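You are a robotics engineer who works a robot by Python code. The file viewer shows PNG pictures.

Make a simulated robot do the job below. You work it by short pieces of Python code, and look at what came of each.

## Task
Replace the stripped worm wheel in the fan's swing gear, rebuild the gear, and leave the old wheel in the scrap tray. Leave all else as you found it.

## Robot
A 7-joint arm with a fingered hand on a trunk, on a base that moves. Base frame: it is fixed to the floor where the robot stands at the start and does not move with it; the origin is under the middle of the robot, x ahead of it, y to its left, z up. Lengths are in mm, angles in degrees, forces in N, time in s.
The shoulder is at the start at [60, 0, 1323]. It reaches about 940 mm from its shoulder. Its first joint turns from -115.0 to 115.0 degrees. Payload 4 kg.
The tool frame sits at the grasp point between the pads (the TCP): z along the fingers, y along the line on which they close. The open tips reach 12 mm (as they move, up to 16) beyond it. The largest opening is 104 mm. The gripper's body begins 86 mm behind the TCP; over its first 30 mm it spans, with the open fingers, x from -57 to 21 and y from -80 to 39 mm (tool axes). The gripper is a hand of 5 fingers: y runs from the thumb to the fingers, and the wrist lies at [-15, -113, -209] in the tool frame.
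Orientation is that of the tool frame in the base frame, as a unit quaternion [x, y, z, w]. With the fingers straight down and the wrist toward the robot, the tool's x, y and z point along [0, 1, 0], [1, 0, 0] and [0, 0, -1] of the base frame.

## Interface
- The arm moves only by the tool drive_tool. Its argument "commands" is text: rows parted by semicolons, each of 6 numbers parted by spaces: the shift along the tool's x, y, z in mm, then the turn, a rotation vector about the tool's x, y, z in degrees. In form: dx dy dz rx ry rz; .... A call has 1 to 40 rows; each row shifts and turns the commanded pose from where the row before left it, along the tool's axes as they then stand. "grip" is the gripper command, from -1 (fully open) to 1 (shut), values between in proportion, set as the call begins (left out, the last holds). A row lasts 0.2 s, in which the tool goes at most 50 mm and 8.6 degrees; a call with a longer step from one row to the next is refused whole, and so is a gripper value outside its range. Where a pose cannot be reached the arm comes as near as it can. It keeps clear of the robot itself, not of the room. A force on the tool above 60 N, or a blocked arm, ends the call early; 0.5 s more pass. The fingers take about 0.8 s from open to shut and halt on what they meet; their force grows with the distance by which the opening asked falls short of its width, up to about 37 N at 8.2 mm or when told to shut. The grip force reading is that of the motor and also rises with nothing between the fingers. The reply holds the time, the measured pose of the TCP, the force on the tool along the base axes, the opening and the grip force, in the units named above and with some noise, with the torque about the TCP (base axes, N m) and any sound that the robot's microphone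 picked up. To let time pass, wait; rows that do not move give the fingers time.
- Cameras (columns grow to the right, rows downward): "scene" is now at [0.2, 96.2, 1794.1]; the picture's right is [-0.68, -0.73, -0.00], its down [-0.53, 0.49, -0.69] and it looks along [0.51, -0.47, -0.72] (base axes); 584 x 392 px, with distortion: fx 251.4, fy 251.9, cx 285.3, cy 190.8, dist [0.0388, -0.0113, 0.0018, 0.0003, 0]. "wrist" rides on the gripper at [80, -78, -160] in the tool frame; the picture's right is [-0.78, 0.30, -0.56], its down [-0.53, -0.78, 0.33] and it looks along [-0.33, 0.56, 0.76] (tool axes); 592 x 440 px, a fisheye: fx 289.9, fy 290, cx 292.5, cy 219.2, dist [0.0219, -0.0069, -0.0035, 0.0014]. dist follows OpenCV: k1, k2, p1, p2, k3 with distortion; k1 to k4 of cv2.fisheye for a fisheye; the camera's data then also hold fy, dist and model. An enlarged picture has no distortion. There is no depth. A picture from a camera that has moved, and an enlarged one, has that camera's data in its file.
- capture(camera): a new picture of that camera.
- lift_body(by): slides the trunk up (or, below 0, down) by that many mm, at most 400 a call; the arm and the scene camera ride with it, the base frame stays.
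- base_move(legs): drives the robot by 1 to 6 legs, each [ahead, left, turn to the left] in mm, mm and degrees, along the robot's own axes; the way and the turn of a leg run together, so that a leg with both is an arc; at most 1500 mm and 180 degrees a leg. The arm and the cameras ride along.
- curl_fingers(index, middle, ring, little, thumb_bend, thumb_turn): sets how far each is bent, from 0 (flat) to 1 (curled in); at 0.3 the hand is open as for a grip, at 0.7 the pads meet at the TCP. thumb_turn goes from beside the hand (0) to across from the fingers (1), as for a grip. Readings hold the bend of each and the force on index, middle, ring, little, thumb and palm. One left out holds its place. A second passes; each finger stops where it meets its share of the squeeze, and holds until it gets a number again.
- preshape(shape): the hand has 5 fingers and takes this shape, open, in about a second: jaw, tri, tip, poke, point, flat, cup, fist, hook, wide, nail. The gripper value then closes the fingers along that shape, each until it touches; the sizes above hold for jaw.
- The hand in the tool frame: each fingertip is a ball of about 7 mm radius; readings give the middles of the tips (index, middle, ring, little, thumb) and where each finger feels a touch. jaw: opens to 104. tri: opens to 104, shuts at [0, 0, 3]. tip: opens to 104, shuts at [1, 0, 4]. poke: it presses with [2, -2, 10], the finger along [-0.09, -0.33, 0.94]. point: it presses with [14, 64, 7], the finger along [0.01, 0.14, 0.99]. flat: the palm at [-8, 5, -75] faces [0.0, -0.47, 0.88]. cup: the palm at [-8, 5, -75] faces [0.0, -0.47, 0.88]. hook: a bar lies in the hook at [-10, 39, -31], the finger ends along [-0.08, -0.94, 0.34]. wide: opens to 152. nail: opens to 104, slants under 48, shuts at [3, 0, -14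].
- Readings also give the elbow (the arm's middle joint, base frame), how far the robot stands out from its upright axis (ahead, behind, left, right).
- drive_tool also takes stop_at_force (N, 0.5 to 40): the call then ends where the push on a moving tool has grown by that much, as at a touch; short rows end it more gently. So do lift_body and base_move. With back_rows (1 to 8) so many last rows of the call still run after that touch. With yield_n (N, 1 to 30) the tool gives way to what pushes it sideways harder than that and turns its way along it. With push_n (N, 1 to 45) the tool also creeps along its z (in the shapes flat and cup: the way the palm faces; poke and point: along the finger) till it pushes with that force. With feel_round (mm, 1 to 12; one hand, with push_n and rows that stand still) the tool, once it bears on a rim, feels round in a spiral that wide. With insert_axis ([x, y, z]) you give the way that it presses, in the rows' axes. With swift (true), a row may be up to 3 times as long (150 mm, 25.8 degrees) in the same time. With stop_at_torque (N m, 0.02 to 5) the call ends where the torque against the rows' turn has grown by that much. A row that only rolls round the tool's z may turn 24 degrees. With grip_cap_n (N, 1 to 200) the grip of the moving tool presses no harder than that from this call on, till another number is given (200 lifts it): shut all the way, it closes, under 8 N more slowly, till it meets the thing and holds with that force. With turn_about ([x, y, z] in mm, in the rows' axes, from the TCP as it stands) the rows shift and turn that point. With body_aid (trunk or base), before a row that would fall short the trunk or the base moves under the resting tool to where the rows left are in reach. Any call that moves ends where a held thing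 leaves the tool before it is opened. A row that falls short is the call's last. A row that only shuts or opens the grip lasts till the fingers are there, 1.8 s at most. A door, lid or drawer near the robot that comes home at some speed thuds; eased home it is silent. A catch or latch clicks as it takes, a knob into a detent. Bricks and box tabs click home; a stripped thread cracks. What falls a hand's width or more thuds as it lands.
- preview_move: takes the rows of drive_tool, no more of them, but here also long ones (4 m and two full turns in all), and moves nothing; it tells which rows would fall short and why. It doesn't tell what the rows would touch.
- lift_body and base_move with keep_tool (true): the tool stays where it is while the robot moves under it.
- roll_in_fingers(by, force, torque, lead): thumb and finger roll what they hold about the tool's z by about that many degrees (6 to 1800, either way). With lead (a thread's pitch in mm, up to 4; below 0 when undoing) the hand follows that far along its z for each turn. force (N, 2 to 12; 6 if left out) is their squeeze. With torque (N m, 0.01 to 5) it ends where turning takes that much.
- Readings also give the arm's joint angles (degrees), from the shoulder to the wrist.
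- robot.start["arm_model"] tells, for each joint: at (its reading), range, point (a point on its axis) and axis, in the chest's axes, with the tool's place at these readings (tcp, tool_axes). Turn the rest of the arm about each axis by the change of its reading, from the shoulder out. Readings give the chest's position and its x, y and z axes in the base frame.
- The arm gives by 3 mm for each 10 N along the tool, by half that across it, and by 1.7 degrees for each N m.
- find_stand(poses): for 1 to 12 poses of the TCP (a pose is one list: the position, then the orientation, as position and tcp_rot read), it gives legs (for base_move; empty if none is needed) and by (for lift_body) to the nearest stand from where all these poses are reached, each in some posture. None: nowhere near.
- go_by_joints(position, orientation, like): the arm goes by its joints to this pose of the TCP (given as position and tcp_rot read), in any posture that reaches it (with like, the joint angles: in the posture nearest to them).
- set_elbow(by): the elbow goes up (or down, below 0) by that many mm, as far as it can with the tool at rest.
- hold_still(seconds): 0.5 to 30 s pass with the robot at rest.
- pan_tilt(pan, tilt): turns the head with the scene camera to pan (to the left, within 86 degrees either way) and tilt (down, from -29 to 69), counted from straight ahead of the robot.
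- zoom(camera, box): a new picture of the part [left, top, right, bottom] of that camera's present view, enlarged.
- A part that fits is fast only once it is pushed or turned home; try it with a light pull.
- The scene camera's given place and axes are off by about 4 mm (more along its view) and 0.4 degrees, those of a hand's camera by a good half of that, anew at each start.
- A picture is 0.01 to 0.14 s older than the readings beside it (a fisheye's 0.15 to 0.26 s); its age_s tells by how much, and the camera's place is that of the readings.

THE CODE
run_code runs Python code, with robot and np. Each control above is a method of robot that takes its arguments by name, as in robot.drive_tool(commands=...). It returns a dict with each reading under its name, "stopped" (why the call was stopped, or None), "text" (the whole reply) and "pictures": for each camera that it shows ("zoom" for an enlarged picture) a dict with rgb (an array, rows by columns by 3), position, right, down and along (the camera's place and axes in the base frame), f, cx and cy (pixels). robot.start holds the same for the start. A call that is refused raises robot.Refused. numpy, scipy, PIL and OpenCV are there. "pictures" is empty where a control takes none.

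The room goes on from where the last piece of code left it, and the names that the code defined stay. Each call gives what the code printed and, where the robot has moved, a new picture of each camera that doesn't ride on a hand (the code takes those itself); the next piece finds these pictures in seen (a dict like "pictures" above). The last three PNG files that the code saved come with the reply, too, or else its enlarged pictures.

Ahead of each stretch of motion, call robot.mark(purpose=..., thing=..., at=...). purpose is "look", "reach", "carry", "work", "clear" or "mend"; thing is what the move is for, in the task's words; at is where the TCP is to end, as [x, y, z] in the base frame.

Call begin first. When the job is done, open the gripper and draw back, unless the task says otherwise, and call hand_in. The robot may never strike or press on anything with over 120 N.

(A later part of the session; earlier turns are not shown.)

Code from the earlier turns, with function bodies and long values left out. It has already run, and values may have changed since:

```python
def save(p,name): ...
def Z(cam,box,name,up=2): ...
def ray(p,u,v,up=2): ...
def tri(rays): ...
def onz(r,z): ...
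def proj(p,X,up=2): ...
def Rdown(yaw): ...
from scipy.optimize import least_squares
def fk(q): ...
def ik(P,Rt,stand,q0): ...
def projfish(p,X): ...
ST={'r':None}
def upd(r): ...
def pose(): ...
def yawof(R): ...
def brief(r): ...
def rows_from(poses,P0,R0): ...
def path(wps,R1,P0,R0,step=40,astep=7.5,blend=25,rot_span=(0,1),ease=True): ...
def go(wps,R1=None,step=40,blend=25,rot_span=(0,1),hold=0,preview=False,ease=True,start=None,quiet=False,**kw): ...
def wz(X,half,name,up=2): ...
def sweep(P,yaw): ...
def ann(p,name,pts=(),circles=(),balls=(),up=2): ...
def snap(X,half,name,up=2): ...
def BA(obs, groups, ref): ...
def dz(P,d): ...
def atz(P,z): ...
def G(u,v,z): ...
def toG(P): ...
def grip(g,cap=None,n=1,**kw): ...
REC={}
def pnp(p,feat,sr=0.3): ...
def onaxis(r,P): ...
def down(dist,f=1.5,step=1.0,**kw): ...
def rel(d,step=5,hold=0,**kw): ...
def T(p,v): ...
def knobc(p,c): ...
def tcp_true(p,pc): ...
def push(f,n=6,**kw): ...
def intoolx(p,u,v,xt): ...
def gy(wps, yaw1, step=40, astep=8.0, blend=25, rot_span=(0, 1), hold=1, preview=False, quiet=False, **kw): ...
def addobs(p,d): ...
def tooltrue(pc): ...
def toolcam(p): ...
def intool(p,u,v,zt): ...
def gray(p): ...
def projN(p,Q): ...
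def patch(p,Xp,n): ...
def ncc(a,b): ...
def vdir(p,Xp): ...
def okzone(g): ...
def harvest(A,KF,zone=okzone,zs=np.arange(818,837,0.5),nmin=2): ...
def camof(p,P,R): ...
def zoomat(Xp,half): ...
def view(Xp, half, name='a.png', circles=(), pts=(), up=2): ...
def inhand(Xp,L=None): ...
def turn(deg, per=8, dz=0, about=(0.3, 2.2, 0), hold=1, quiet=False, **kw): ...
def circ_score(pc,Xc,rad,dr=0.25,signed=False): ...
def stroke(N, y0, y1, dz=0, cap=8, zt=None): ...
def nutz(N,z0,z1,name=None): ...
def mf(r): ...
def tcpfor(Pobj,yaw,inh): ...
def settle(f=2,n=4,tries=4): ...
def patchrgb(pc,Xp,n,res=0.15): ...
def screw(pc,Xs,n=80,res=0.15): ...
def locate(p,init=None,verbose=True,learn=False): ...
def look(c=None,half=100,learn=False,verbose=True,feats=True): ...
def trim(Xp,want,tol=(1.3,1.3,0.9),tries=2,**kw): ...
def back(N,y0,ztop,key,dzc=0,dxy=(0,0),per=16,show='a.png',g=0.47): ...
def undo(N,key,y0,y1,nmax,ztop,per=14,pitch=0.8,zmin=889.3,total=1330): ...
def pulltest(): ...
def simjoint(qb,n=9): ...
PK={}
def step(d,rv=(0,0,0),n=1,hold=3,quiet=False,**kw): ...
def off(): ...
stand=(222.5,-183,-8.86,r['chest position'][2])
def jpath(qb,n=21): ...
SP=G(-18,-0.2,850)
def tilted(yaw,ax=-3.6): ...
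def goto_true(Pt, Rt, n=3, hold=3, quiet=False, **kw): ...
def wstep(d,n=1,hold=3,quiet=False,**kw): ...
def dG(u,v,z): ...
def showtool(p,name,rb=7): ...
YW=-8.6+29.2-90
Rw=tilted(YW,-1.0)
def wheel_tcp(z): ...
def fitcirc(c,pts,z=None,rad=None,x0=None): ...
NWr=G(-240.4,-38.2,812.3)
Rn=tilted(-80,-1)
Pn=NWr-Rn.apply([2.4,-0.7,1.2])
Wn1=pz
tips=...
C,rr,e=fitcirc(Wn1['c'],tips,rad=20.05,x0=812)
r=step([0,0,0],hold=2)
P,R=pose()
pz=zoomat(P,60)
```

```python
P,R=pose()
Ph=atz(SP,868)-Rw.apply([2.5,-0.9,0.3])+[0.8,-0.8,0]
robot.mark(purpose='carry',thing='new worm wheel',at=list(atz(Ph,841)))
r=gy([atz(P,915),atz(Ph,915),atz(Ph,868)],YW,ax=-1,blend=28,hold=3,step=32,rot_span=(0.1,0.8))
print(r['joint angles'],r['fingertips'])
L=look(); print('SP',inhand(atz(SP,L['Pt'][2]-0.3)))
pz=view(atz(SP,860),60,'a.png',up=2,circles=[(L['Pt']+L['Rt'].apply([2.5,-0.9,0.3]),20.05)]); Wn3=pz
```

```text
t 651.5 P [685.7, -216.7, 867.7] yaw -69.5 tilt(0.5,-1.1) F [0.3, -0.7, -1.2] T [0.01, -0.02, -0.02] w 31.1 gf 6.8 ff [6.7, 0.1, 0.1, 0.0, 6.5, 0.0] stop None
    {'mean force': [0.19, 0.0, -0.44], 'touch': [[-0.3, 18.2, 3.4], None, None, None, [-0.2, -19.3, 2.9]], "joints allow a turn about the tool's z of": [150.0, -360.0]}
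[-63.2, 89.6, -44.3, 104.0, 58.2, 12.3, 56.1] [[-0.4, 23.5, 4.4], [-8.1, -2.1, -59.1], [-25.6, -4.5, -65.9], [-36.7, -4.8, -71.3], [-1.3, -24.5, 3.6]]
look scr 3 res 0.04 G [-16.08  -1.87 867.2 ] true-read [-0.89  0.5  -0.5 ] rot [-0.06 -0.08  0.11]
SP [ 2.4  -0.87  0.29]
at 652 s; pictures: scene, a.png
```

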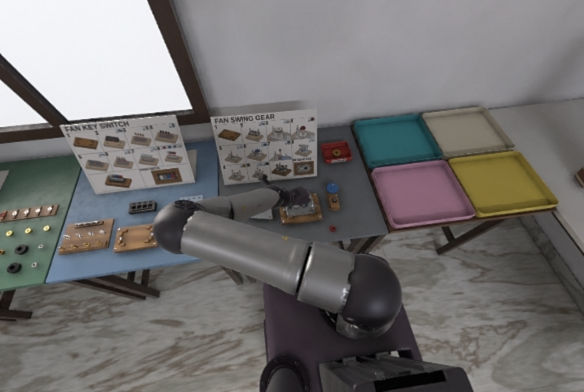

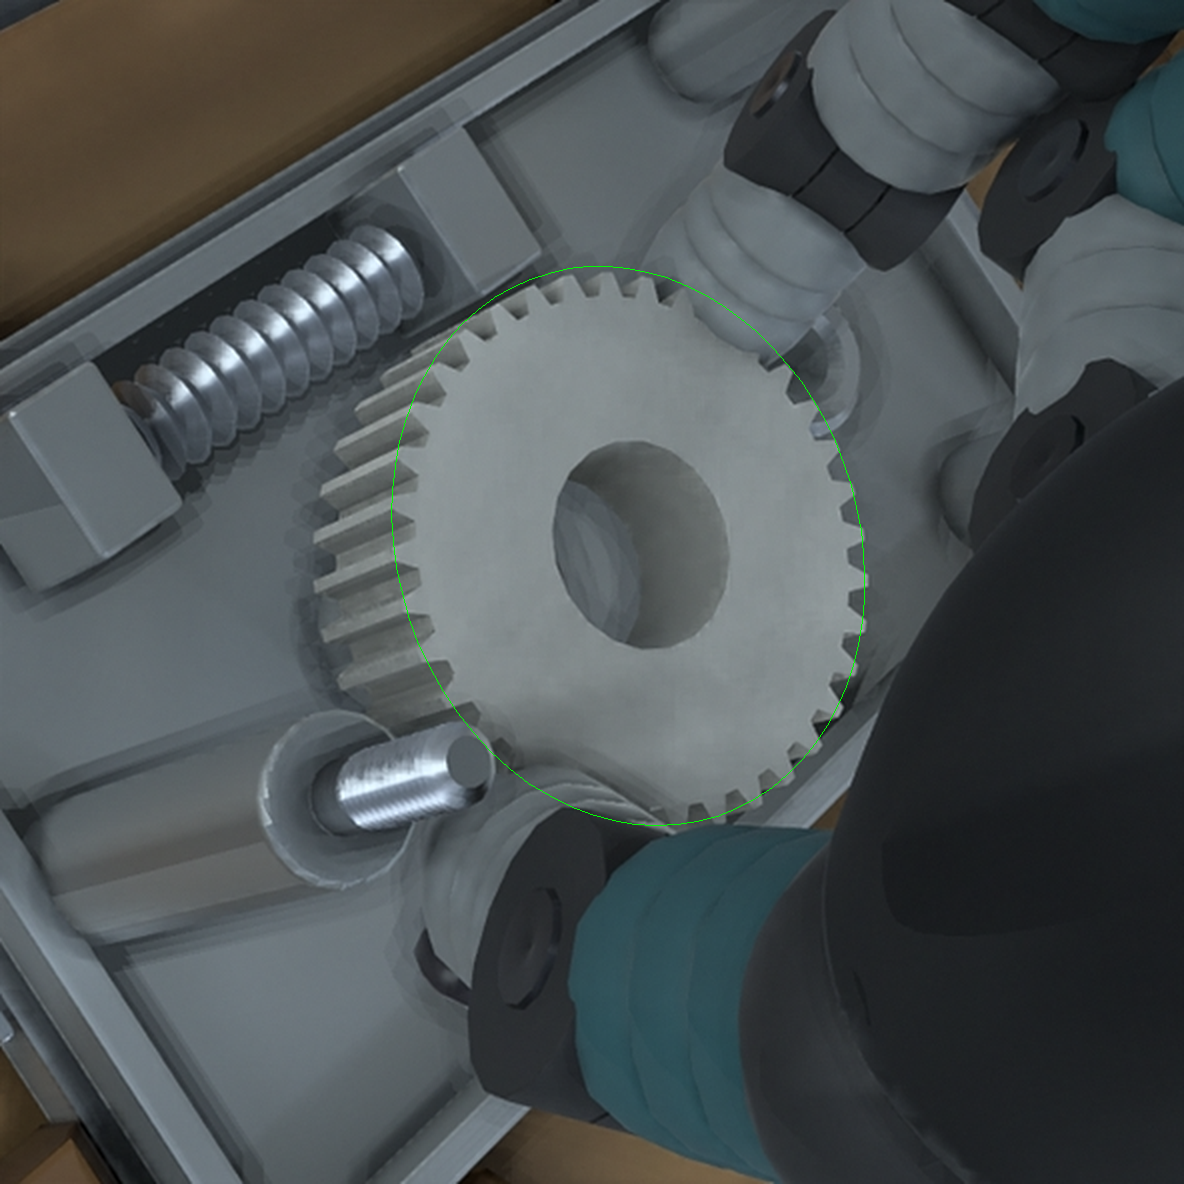

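```python
top=[(608,273),(648,278),(686,291),(811,402),(833,444),(850,488),(862,534),(867,580),(866,626),(857,670),(841,711),(820,748),(792,779),(760,802),(569,277),(532,287),(496,306),(465,335),(437,368),(415,410)]
bot=[(314,537),(314,586),(322,636),(337,685),(321,489),(335,446),(355,408),(381,378)]
c=Wn3['c']
def fitwheel(c,top,bot,x0,rad=20.05,th=12):
    rt=[ray(c,*p) for p in top]; rb=[ray(c,*p) for p in bot]
    def f(x):
        n=np.array([x[3],x[4],1.]); n/=np.linalg.norm(n); out=[]
        for rs,C in ((rt,x[:3]),(rb,x[:3]-th*n)):
            for o,d in rs:
                Q=o+d*((C-o)@n)/(d@n); out.append(np.linalg.norm(Q-C)-rad)
        return np.r_[out,x[3:]*2]
    s=least_squares(f,np.r_[x0,0,0]); x=s.x; n=np.array([x[3],x[4],1.])
    return x[:3],n,np.abs(s.fun).max()
C,n,e=fitwheel(c,top,bot,atz(SP,867)); print(toG(C),np.degrees(n[:2]),e,'bottom',toG(C-12*n),inhand(C))
```

```text
[-18.63  -0.62 867.28] [-0.6   0.05] 0.2657130296731154 bottom [-18.64  -0.5  855.28] [ 2.33 -1.62 -0.1 ]
at 652 s; pictures: none, as the robot has not moved
```

```python
WH=inhand(C-12*n)
r=wstep(dG(0.5,0.35,-7),n=3,hold=3)
L=look(); print('bottom',toG(L['Pt']+L['Rt'].apply(WH)))
pz=view(atz(SP,855),60,'a.png',up=1,circles=[(L['Pt']+L['Rt'].apply([2.33,-1.62,-0.1]),20.05)])
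```

```text
t 652.8 P [686.9, -216.9, 861.9] yaw -69.5 tilt(0.5,-1.1) F [-0.6, 0.6, 0.4] T [0.01, 0.0, -0.02] w 31.2 gf 7.4 ff [6.5, 0.1, 0.0, 0.0, 6.4, 0.0] stop None
    {'mean force': [-0.34, 0.13, -0.41], 'touch': [[-0.4, 17.9, 4.7], None, None, None, [1.2, -20.3, 3.4]], "joints allow a turn about the tool's z of": [150.0, -360.0]}
look scr 3 res 0.04 G [-15.68  -0.19 860.51] true-read [-0.48  0.05 -1.39] rot [-0.02 -0.08  0.14]
bottom [-18.24   1.18 848.58]
at 653 s; pictures: scene, a.png
```

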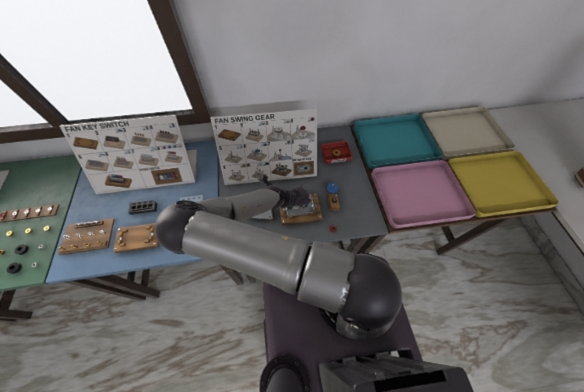

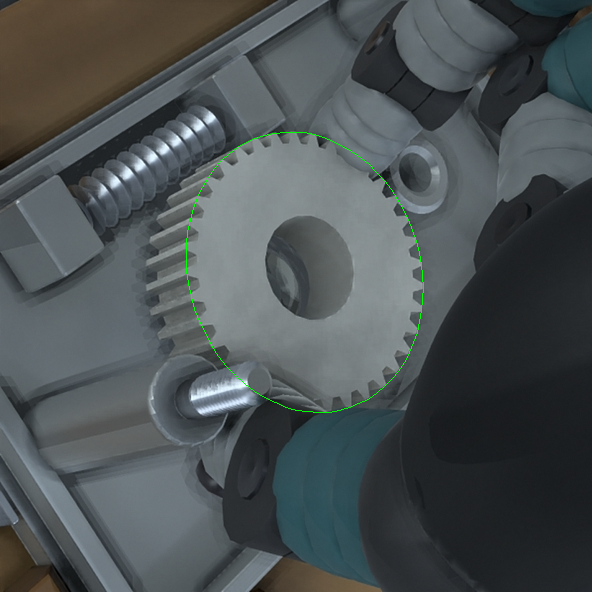

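```python
def servo(Xh,target,tol=0.45,tries=3,gain=0.8,dz=0):
    for i in range(tries):
        L=ST['L']; cur=L['Pt']+L['Rt'].apply(Xh); e=np.array(target)-cur; e[2]=0
        if np.linalg.norm(e)<tol: return True
        wstep(e*gain+[0,0,dz],hold=3,quiet=True); L=look(verbose=False); print('  at',toG(L['Pt']+L['Rt'].apply(Xh)).round(2),L['ns'])
    cur=L['Pt']+L['Rt'].apply(Xh); return np.linalg.norm((np.array(target)-cur)[:2])<tol
SP=G(-18.05,-0.1,850)
print(servo(WH,SP,dz=-0.4))
pz=view(atz(SP,855),60,'a.png',up=1,circles=[(ST['L']['Pt']+ST['L']['Rt'].apply([2.33,-1.62,-0.1]),20.05)])
```

```text
at [-17.37  -0.4  847.72] 3
  at [-18.8    0.51 847.59] 3
  at [-18.11  -0.94 846.67] 3
False
at 656 s; pictures: scene, a.png
```

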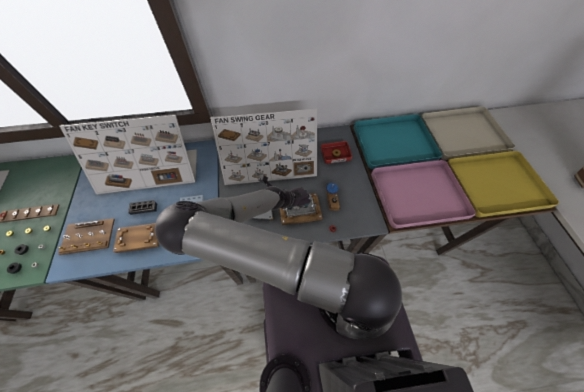

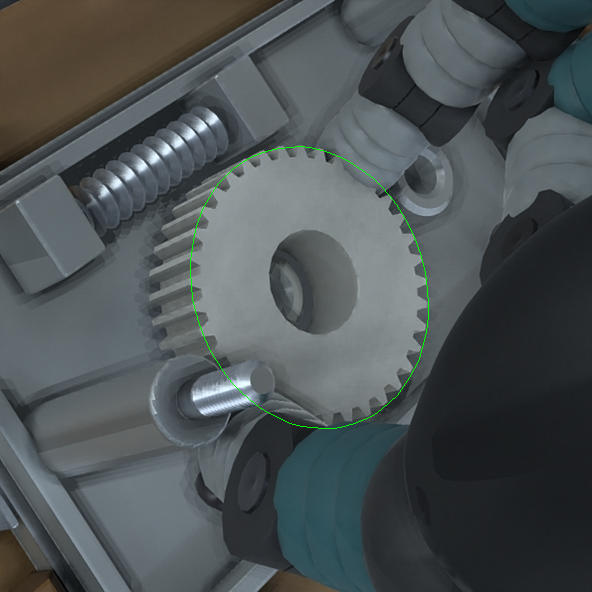

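```python
P,R=pose()
ds=[dG(0,0.3,-1.2)]+[dG(0,0,-1.5)]*5
rows=['%.3f %.3f %.3f 0 0 0'%tuple(R.inv().apply(d)) for d in ds]+['0 0 0 0 0 0']*3
r=upd(robot.drive_tool(commands='; '.join(rows),stop_at_force=3)); brief(r)
L=look(); print('bottom',toG(L['Pt']+L['Rt'].apply(WH)))
pz=view(atz(SP,850),60,'a.png',up=2,circles=[(L['Pt']+L['Rt'].apply([2.33,-1.62,-0.1]),20.05)])
```

```text
t 657.5 P [685.6, -217.1, 850.9] yaw -69.5 tilt(0.5,-1.1) F [0.5, -0.5, 0.5] T [-0.05, -0.01, -0.01] w 31.4 gf 7.4 ff [6.7, 0.0, 0.0, 0.0, 6.5, 0.0] stop None
    {'mean force': [-0.33, -0.18, -0.12], 'touch': [[0.1, 17.5, 3.6], None, None, None, [1.2, -19.6, 3.2]], "joints allow a turn about the tool's z of": [150.0, -360.0]}
look scr 3 res 0.03 G [-15.21  -2.3  850.73] true-read [-1.34  0.11 -0.17] rot [-0.04 -0.07  0.13]
bottom [-17.78  -0.93 838.81]
at 658 s; pictures: scene, a.png
```

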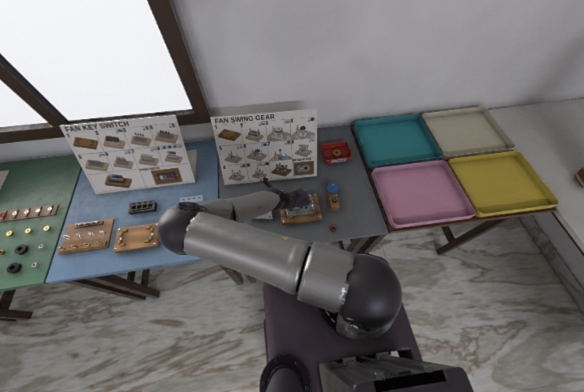

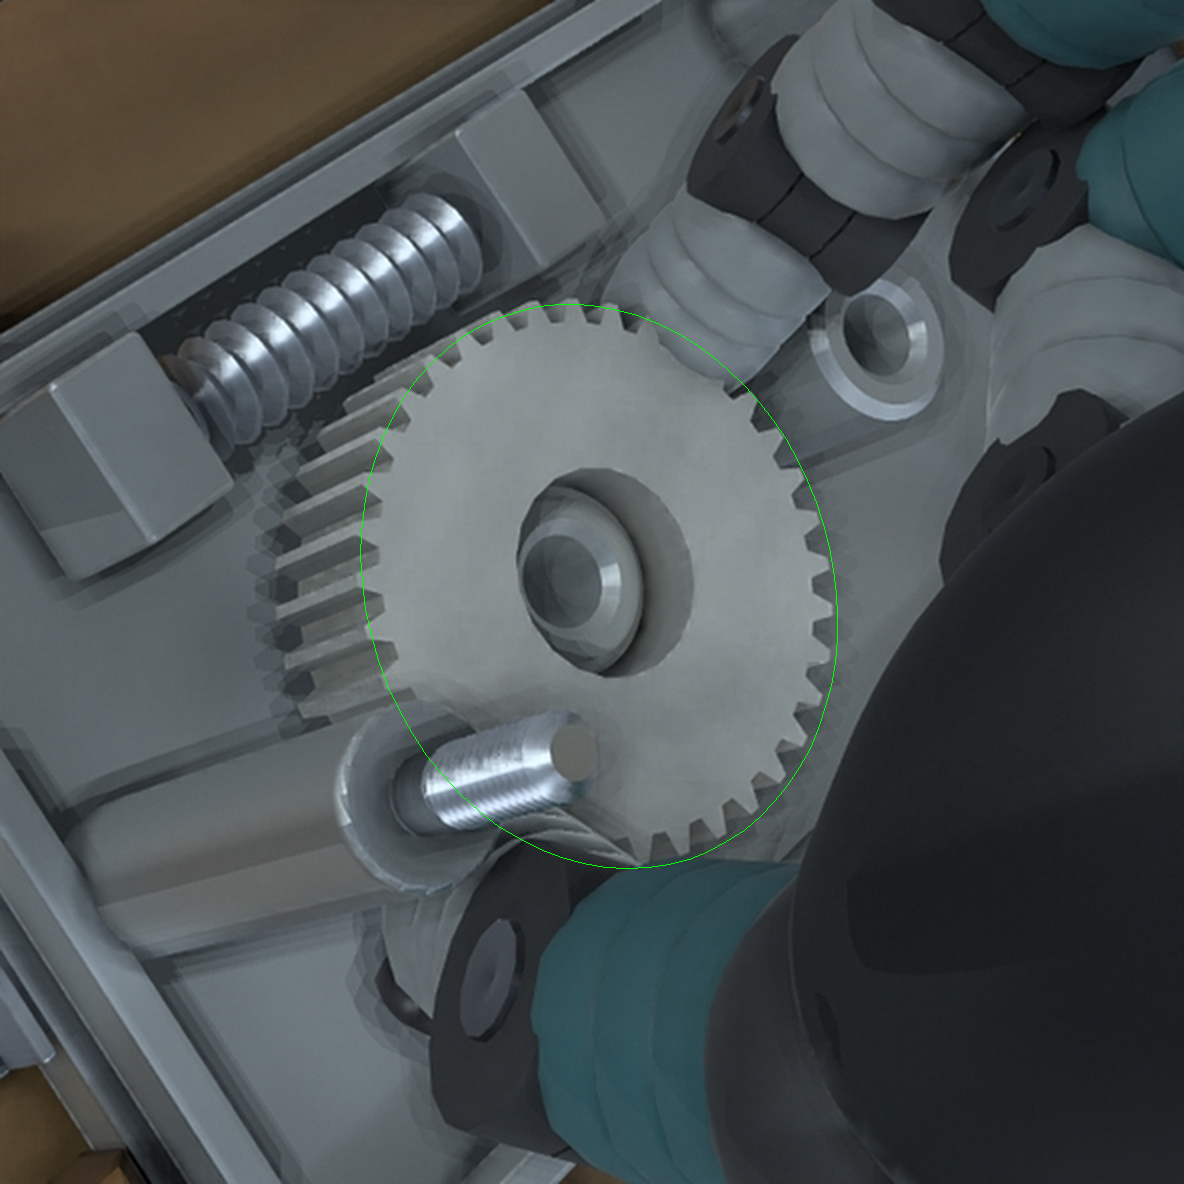

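```python
r=wstep(dG(0,0.3,-8.5),n=5,hold=1,stop_at_force=3)
r=push(2.5,n=5)
L=look(); print('bottom',toG(L['Pt']+L['Rt'].apply(WH)))
pz=view(atz(SP,845),60,'a.png',up=2,circles=[(atz(SP,840),20.05)])
```

```text
t 658.9 P [685.0, -218.3, 843.4] yaw -69.5 tilt(0.5,-1.1) F [0.1, -0.3, 0.0] T [-0.04, -0.02, 0.0] w 31.4 gf 7.3 ff [6.4, 0.0, 0.0, 0.0, 6.4, 0.1] stop None
    {'touch': [[0.2, 17.2, 4.1], None, None, None, [1.4, -20.5, 2.8]], "joints allow a turn about the tool's z of": [40.0, -360.0]}
t 660.1 P [686.2, -217.2, 840.0] yaw -69.5 tilt(0.5,-1.1) F [-0.8, 0.6, 3.8] T [0.02, 0.01, -0.02] w 31.4 gf 7.2 ff [8.0, 0.0, 0.0, 0.0, 7.8, 0.0] stop None
    {'mean force': [-0.68, 0.28, 1.46], 'touch': [[0.8, 20.2, 2.7], None, None, None, [1.3, -21.4, 3.7]], "joints allow a turn about the tool's z of": [150.0, -360.0]}
look scr 3 res 0.04 G [-15.33  -2.16 839.79] true-read [-1.78  0.3  -0.21] rot [-0.09 -0.12  0.12]
bottom [-17.89  -0.77 827.87]
at 660 s; pictures: scene, a.png
```

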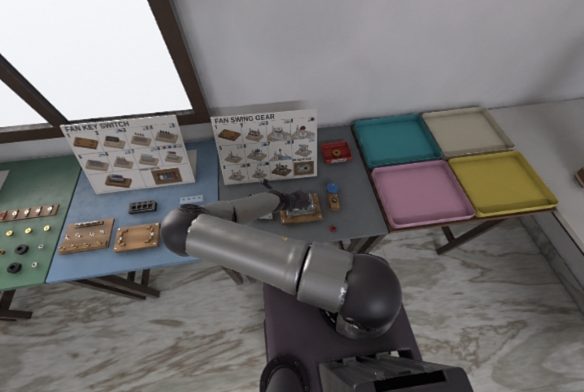

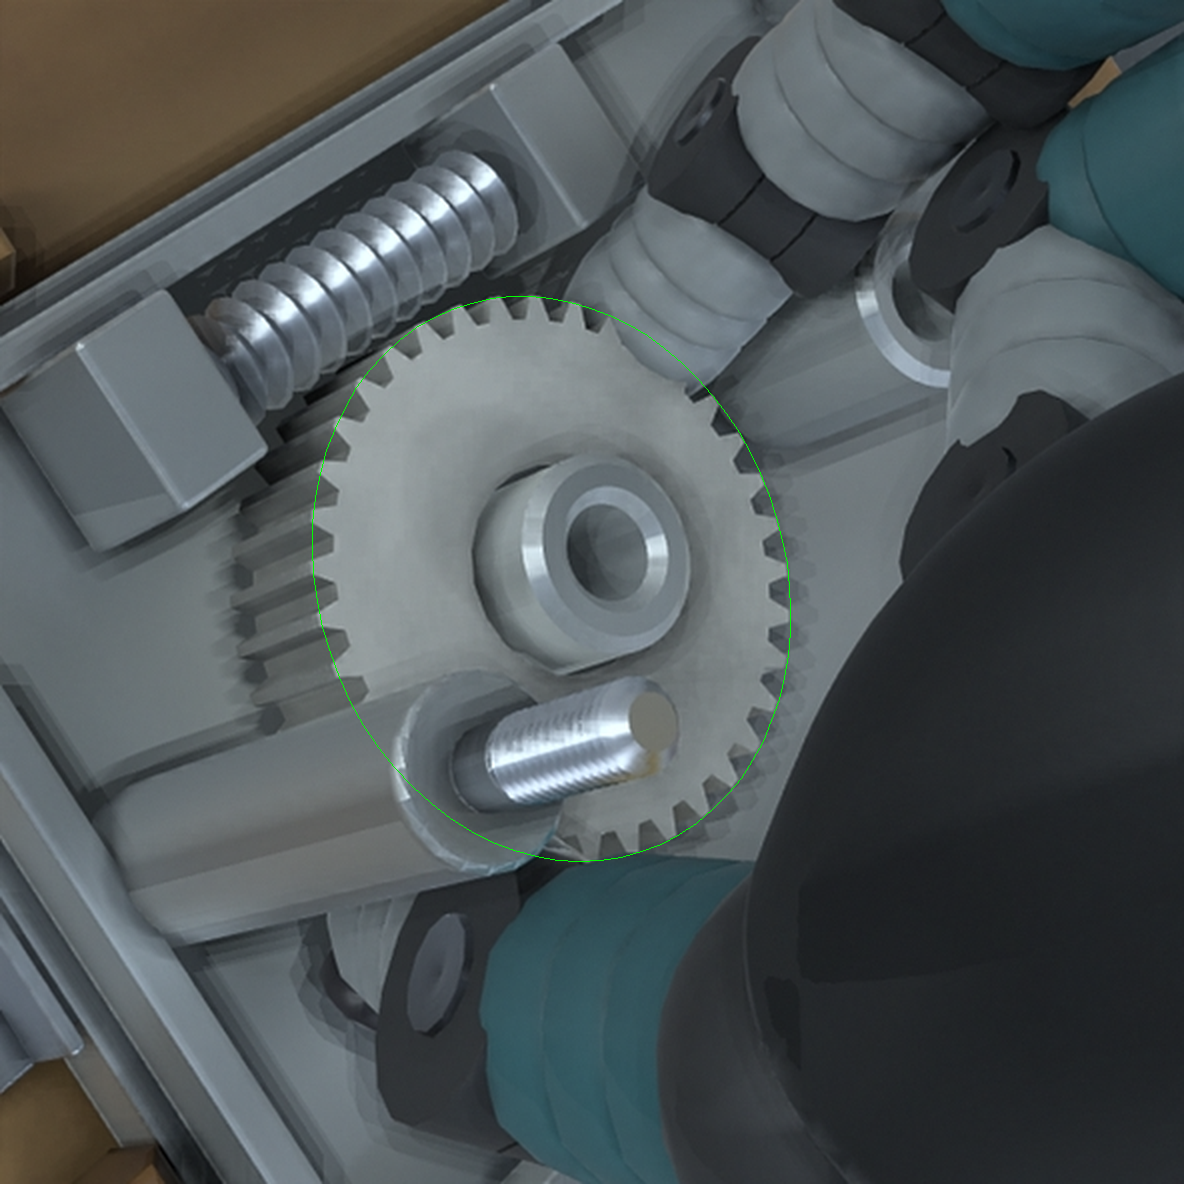

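```python
robot.mark(purpose='clear',thing='new worm wheel',at=list(atz(pose()[0],935)))
r=upd(robot.drive_tool(commands='0 0 -1 0 0 0; 0 0 0 0 0 0',grip=0.15)); brief(r)
P,R=pose()
r=go([atz(P,935)],R,step=22,hold=3)
L=look()
pz=view(atz(SP,840),40,'a.png',up=2,circles=[(atz(SP,840),20.05)]); Wn4=pz
Rc=tilted(0,-1.9); Pc=atz(REC['clutch_park'],860)
q0=np.array([-12,92,-29,116,-19,-68,28.])
q,e,el=ik(Pc,Rc,stand,q0); print(q,e,el)
print(jpath(q,11).round(0))
```

```text
t 661.8 P [687.8, -218.2, 841.2] yaw -69.5 tilt(0.5,-1.1) F [-0.2, -1.3, -0.4] T [-0.01, -0.01, 0.0] w 45.3 gf 0.0 ff [0.6, 0.0, 0.0, 0.0, 0.0, 0.0] stop None
    {'touch': [[6.0, 29.8, 3.8], None, None, None, None], "joints allow a turn about the tool's z of": [150.0, -360.0]}
t 663.8 P [684.0, -218.9, 934.3] yaw -69.5 tilt(0.5,-1.1) F [0.8, -0.1, -0.5] T [-0.05, -0.01, -0.02] w 44.9 gf 0.0 ff [0.0, 0.1, 0.1, 0.0, 0.0, 0.0] stop None
    {'mean force': [0.24, -0.33, -0.1], "joints allow a turn about the tool's z of": [150.0, -360.0]}
look scr 4 res 0.07 G [-14.67  -2.2  933.21] true-read [ 0.28  1.35 -1.09] rot [-0.1   0.16  0.13]
[ -8.45  92.15 -31.75 120.64 -24.25 -77.59  27.41] 0.00011077991811144149 [ 631.42 -193.6  1314.36]
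[[ -13.   -2.  934.]
 [  40.    6.  935.]
 [  84.   10.  933.]
 [ 120.    9.  928.]
 [ 146.    4.  918.]
 [ 164.   -6.  905.]
 [ 172.  -20.  890.]
 [ 171.  -39.  874.]
 [ 162.  -60.  860.]
 [ 144.  -83.  850.]
 [ 120. -106.  848.]]
at 664 s; pictures: scene, a.png
```

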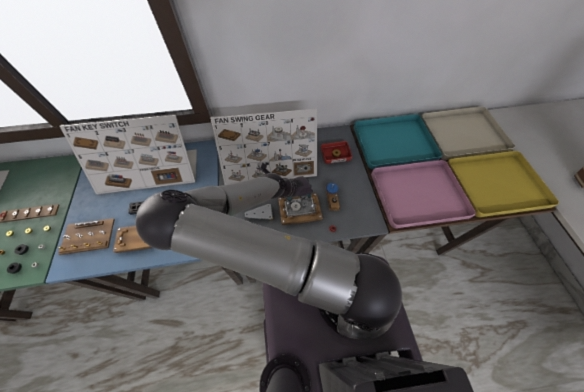

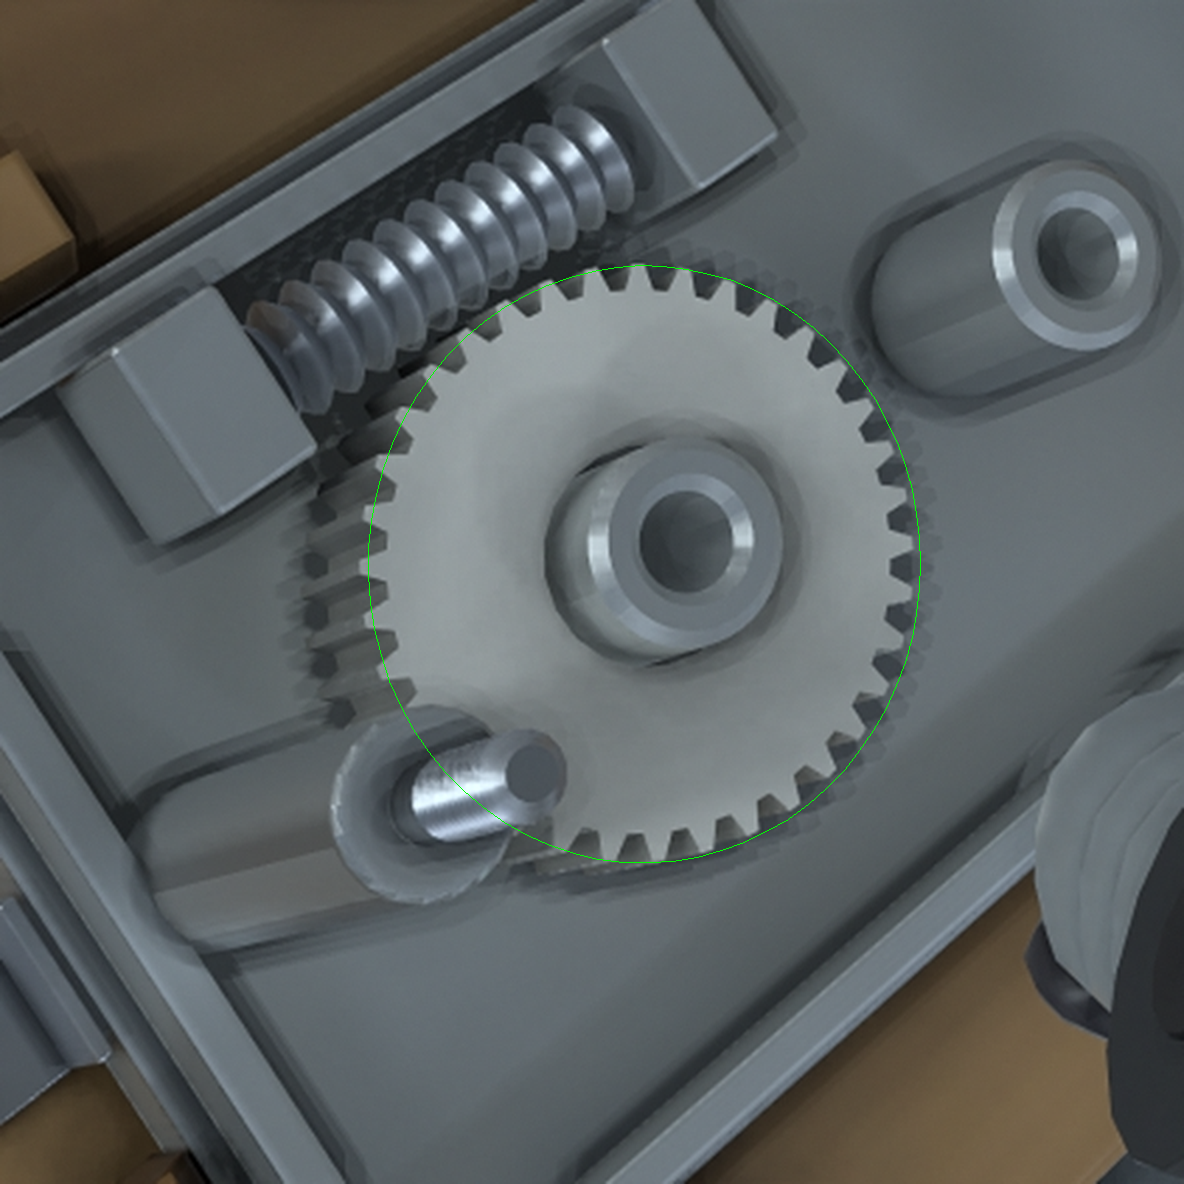

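```python
Pc=atz(REC['clutch_park'],890)
q,e,el=ik(Pc+[0,0,10],Rc,stand,q0); print(q); print(jpath(q,11).round(0).tolist())
robot.mark(purpose='reach',thing='red clutch cup',at=list(Pc))
r=upd(robot.go_by_joints(position=[float(x) for x in Pc],orientation=[float(x) for x in Rc.as_quat()],like=[float(x) for x in q])); brief(r); print(r['joint angles']); ST['yaw_now']=0
r=upd(robot.preshape(shape='nail'))
Pc=atz(REC['clutch_park'],800)
r=go([Pc],Rc,step=22,hold=3,grip=0.3)
P,R=pose(); pz=zoomat(P+[0,0,8],50); pz['c']=camof(pz,P,R); ann(pz['c'],'a.png',circles=[(PK['clutch'],11),(PK['clutch'],7.5)]); Wcl3=pz
print(r['fingertips'])
```

```text
[ -9.42  86.16 -34.74 126.06 -28.18 -77.98  28.5 ]
[[-13.0, -2.0, 934.0], [41.0, 6.0, 939.0], [86.0, 9.0, 942.0], [122.0, 8.0, 941.0], [149.0, 3.0, 936.0], [166.0, -7.0, 927.0], [174.0, -21.0, 916.0], [173.0, -39.0, 903.0], [163.0, -61.0, 893.0], [145.0, -83.0, 887.0], [120.0, -106.0, 888.0]]
t 666.7 P [563.1, -337.9, 889.7] yaw 0.2 tilt(1.9,-0.1) F [-1.3, -0.4, 0.4] T [0.05, 0.02, 0.0] w 44.9 gf 0.0 ff [0.1, 0.0, 0.0, 0.1, 0.0, 0.0] stop None
[-7.7, 84.3, -33.9, 126.5, -29.4, -76.9, 26.6]
t 670.0 P [562.2, -333.9, 800.7] yaw 0.2 tilt(1.9,-0.1) F [-0.6, -0.1, -0.1] T [0.02, -0.02, 0.01] w 35.9 gf 0.1 ff [0.1, 0.0, 0.0, 0.0, 0.1, 0.0] stop None
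    {'mean force': [0.19, -0.29, -0.4], "joints allow a turn about the tool's z of": [360.0, -90.0]}
[[1.9, 25.0, -14.5], [-9.2, -4.2, -48.2], [-24.9, -6.9, -55.4], [-36.3, -7.7, -61.9], [0.6, -25.8, -15.1]]
at 670 s; pictures: scene, a.png
```

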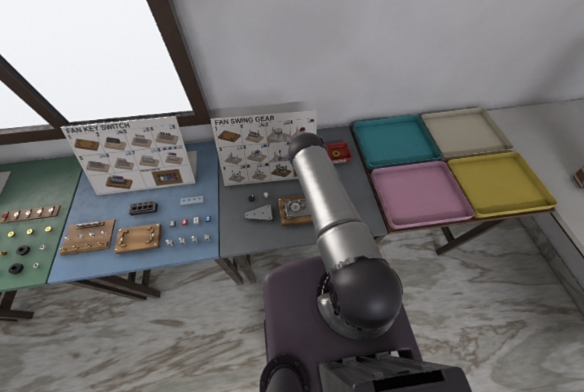

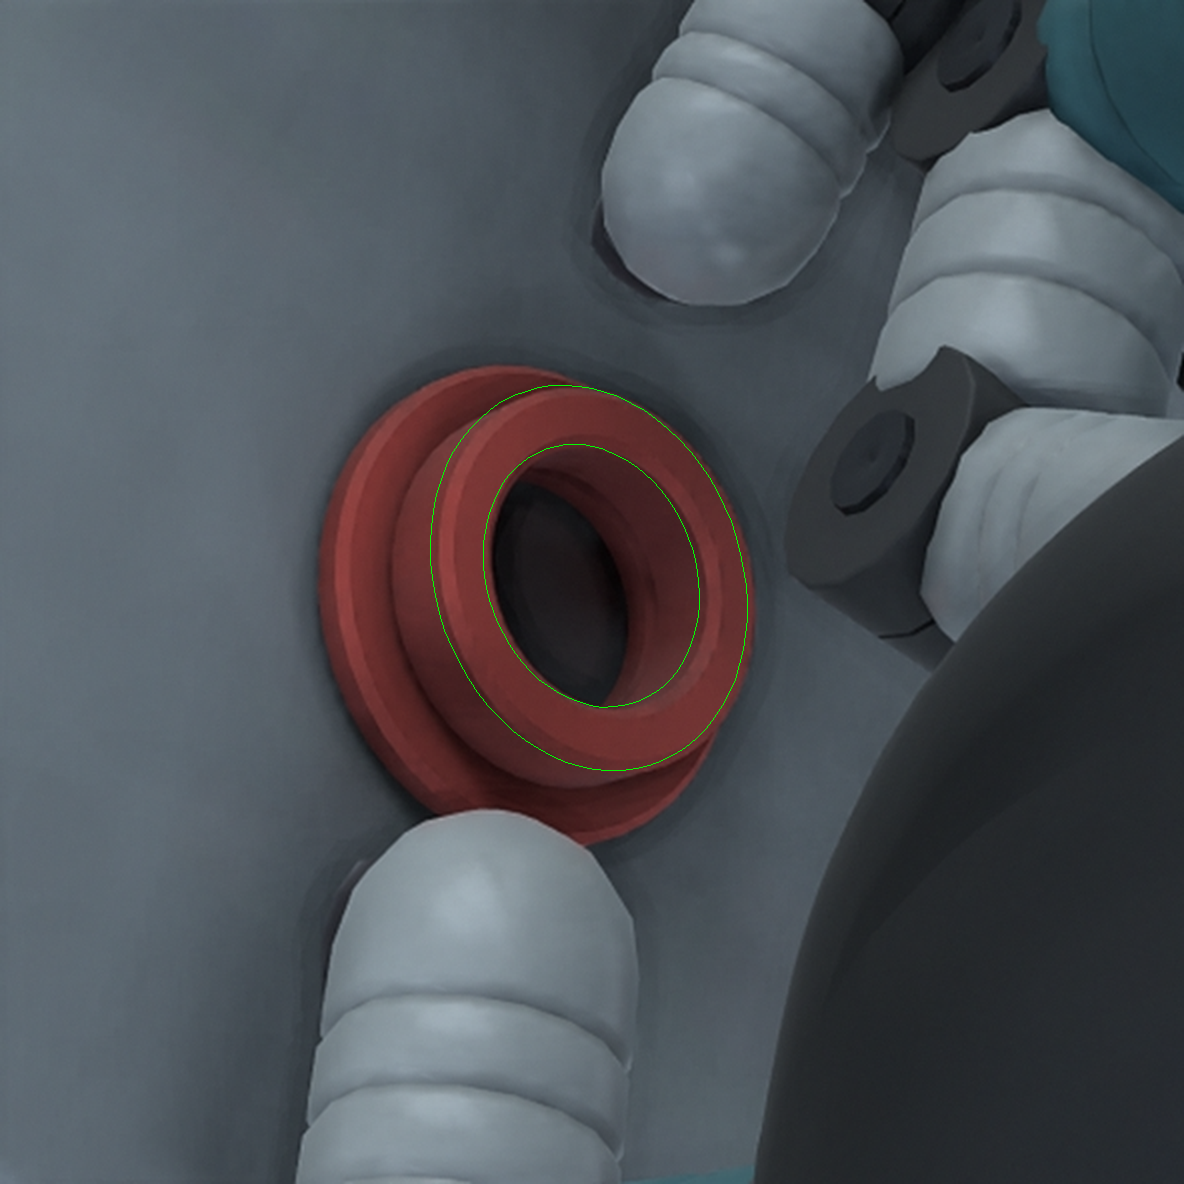

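```python
e=intool(pz,606,573,-10.2); print(e)
d=np.array([e[0]-1.6,e[1]+0.2,3.5])
r=step(d,n=2,hold=0,quiet=True)
r=push(3,n=6)
if 'touch' not in r: r=push(3,n=4)
P,R=pose(); pz=zoomat(P+[0,0,12],50); pz['c']=camof(pz,P,R); ann(pz['c'],'a.png',up=1)
```

```text
[ -0.77   0.3  -10.2 ]
t 672.1 P [563.2, -336.9, 794.4] yaw 0.2 tilt(1.9,-0.1) F [-1.0, 1.0, 3.4] T [0.0, 0.08, -0.01] w 36.3 gf 0.1 ff [0.0, 0.0, 0.0, 0.0, 3.5, 0.0] stop None
    {'mean force': [0.01, 0.09, 0.46], 'touch': [None, None, None, None, [-1.2, -26.7, -6.8]], "joints allow a turn about the tool's z of": [360.0, -90.0]}
at 672 s; pictures: scene, a.png
```

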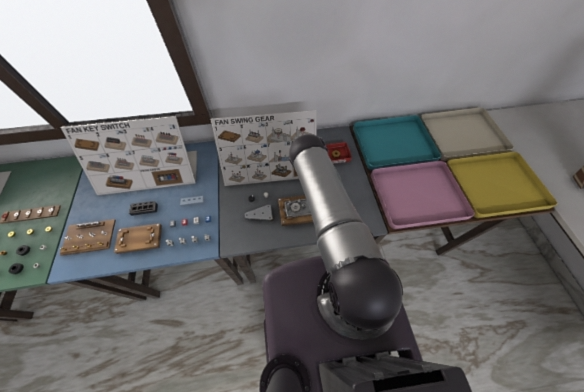

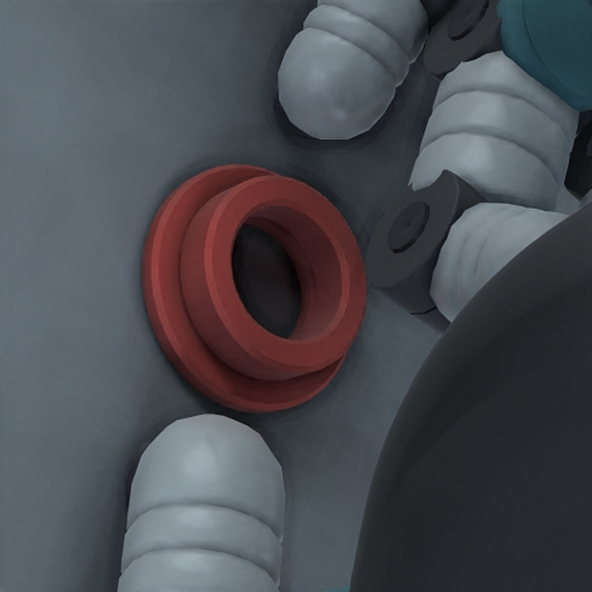

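```python
r=upd(robot.drive_tool(commands='0 0 0 1.5 0 0; 0 0 0 0 0 0; 0 0 0 0 0 0; 0 0 0 0 0 0',push_n=3)); brief(r)
robot.mark(purpose='work',thing='red clutch cup',at=ST['r']['position'])
if r.get('touch') and r['touch'][0]:
    r=upd(robot.drive_tool(commands='; '.join(['0 0 0 0 0 0']*5),push_n=3,grip=1,grip_cap_n=5)); brief(r); print(r['fingertips'])
P,R=pose(); pz=zoomat(P+[0,0,12],50); pz['c']=camof(pz,P,R); ann(pz['c'],'a.png',up=2)
```

```text
t 673.1 P [563.4, -336.8, 794.1] yaw 0.0 tilt(0.5,-0.2) F [0.0, 0.2, 3.2] T [0.0, -0.03, 0.01] w 36.3 gf 0.2 ff [1.0, 0.0, 0.1, 0.1, 1.1, 0.0] stop None
    {'mean force': [0.14, -0.26, 3.49], 'touch': [[4.6, 20.8, -7.0], None, None, None, [1.0, -25.9, -7.2]], "joints allow a turn about the tool's z of": [360.0, -100.0]}
t 674.8 P [562.3, -337.0, 794.0] yaw 0.0 tilt(0.5,-0.2) F [-1.0, 0.3, 6.7] T [-0.01, 0.01, -0.02] w 21.7 gf 4.9 ff [9.8, 0.1, 0.0, 0.0, 8.7, 0.0] stop None
    {'mean force': [-0.11, -0.08, 3.31], 'touch': [[0.0, 12.0, -7.9], None, None, None, [-1.0, -15.2, -7.3]], "joints allow a turn about the tool's z of": [360.0, -100.0]}
[[1.4, 16.9, -13.0], [-9.5, -4.0, -53.5], [-25.2, -7.4, -60.6], [-36.0, -6.5, -66.8], [3.7, -20.5, -15.6]]
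at 675 s; pictures: scene, a.png
```

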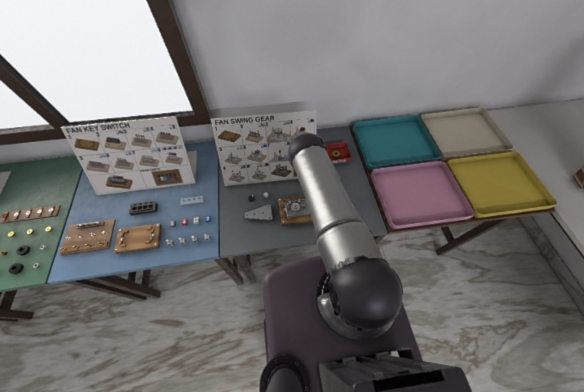

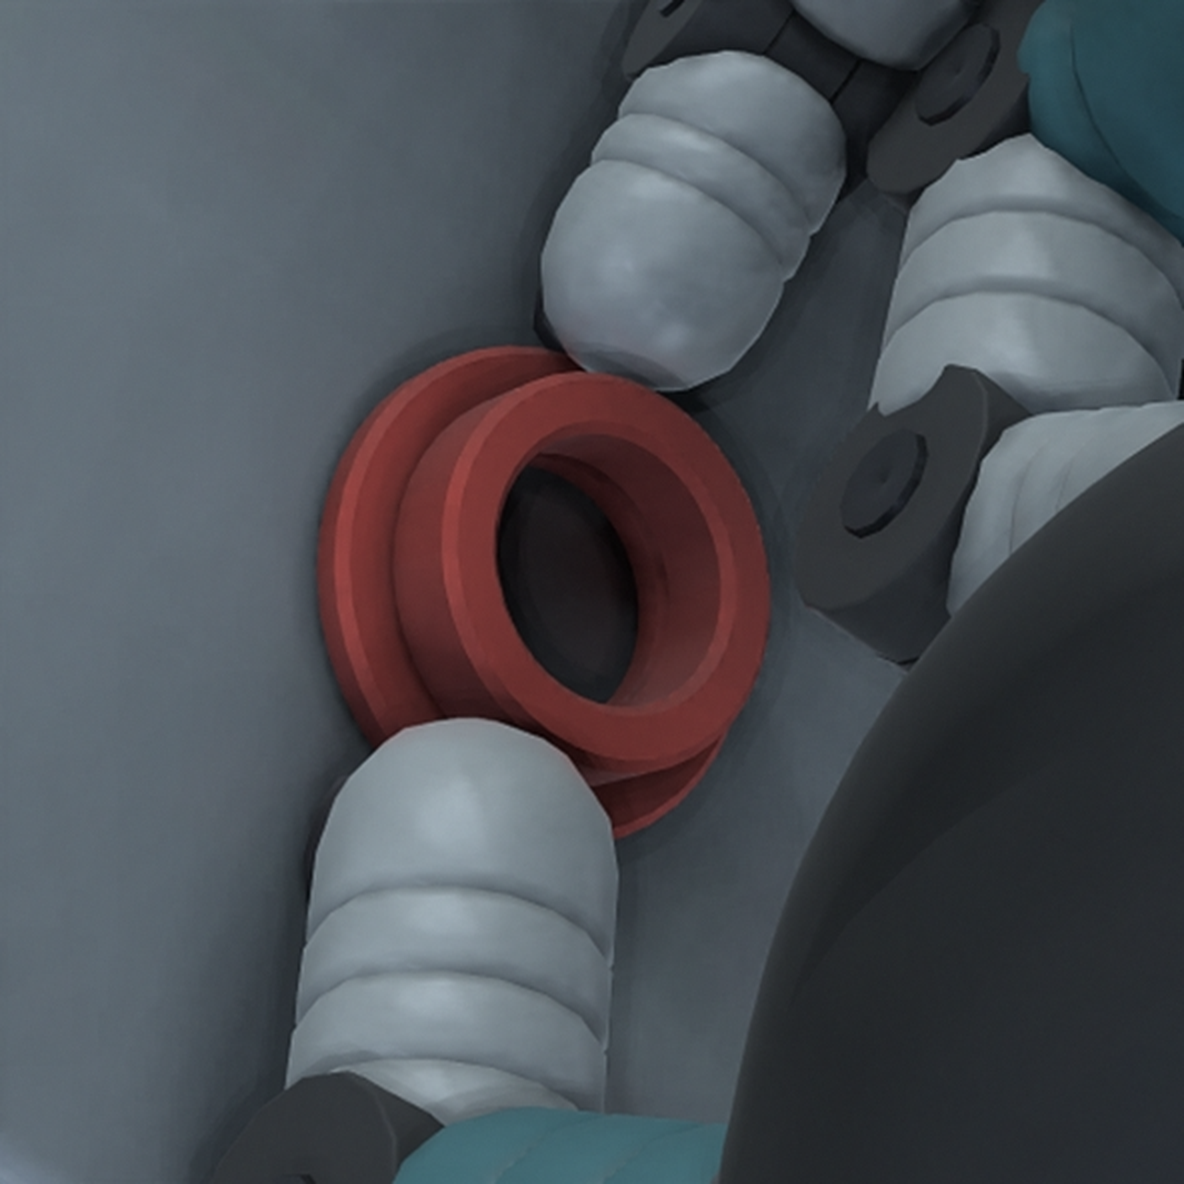

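```python
robot.mark(purpose='carry',thing='red clutch cup',at=list(np.array(ST['r']['position'])+[0,0,12]))
r=wstep([0,0,12],n=3,hold=2); print(r['fingertips'])
P,R=pose(); pz=zoomat(P+[0,0,12],50); pz['c']=camof(pz,P,R); ann(pz['c'],'a.png',up=2); Wcl4=pz
```

```text
t 675.9 P [563.7, -336.9, 802.8] yaw 0.0 tilt(0.6,-0.2) F [-0.1, -0.6, -0.1] T [0.0, -0.02, 0.02] w 20.8 gf 5.0 ff [5.1, 0.1, 0.0, 0.0, 5.2, 0.0] stop None
    {'mean force': [-0.26, -0.19, 0.43], 'touch': [[-1.9, 13.9, -7.1], None, None, None, [-1.2, -13.9, -7.8]], "joints allow a turn about the tool's z of": [360.0, -100.0]}
[[2.2, 17.7, -13.0], [-9.0, -3.2, -57.1], [-26.0, -4.6, -64.2], [-35.5, -6.6, -68.9], [3.7, -20.5, -15.6]]
at 676 s; pictures: scene, a.png
```

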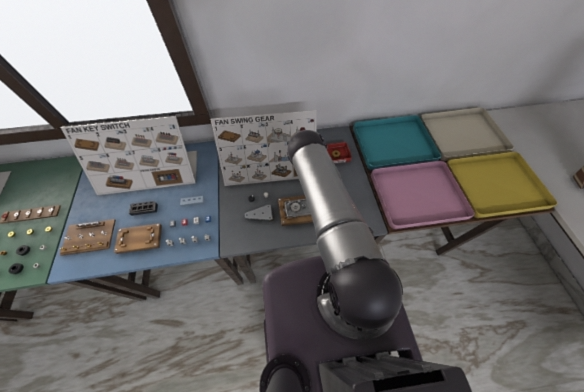

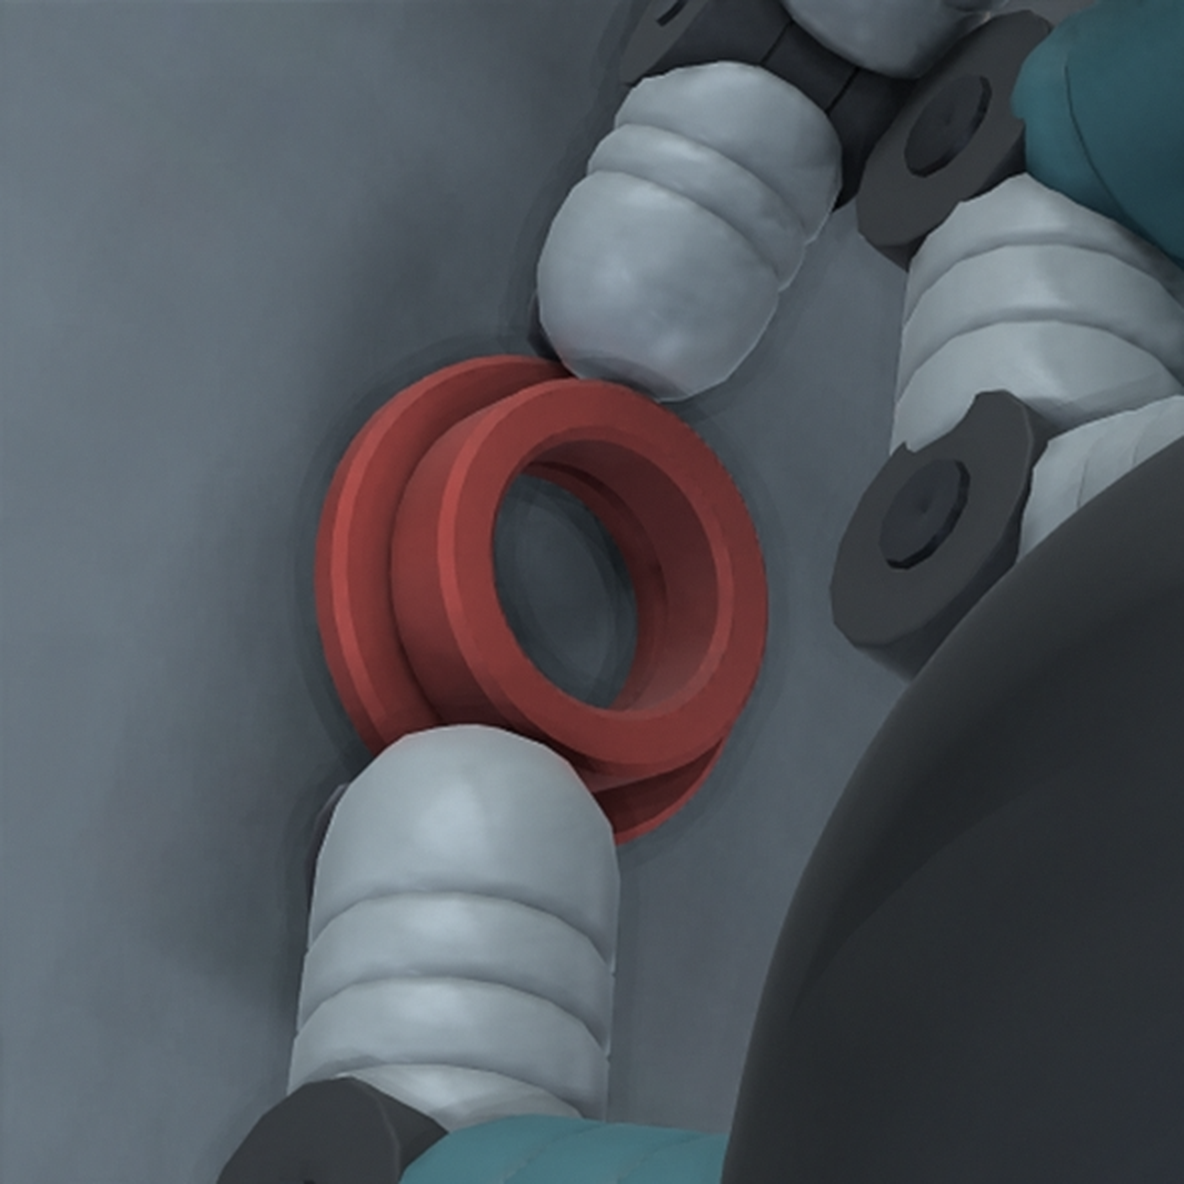

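```python
CT=intool(Wcl4,614,571,-17.2); print(CT)
P,R=pose(); Rc=tilted(0,-0.7)
Ph=atz(SP,862)-Rc.apply(CT)-[1.4,0.4,-0.8]
robot.mark(purpose='carry',thing='red clutch cup',at=list(atz(Ph,833)))
r=gy([atz(P,897),atz(Ph,897),Ph],0,ax=-0.7,blend=28,hold=3,step=34)
L=look(); print('top',toG(L['Pt']+L['Rt'].apply(CT)))
pz=view(atz(SP,855),50,'a.png',up=2,circles=[(L['Pt']+L['Rt'].apply(CT),11),(L['Pt']+L['Rt'].apply(CT),7.9),(L['Pt']+L['Rt'].apply(CT+[0,0,6]),14)]); Wcl5=pz
```

```text
[  2.15  -1.93 -17.2 ]
t 679.4 P [687.2, -216.3, 846.2] yaw -0.0 tilt(0.6,0.2) F [0.5, 0.4, -0.5] T [-0.03, -0.02, 0.04] w 20.5 gf 4.7 ff [4.8, 0.0, 0.1, 0.1, 4.8, 0.1] stop None
    {'mean force': [0.29, -0.27, -0.28], 'touch': [[-2.9, 13.0, -7.6], None, None, None, [-1.2, -14.3, -7.0]], "joints allow a turn about the tool's z of": [60.0, -330.0]}
look scr 3 res 0.04 G [-16.44   1.89 845.  ] true-read [ 1.39 -0.1  -1.2 ] rot [-0.1   0.02 -0.05]
top [-18.22  -0.5  862.19]
at 679 s; pictures: scene, a.png
```

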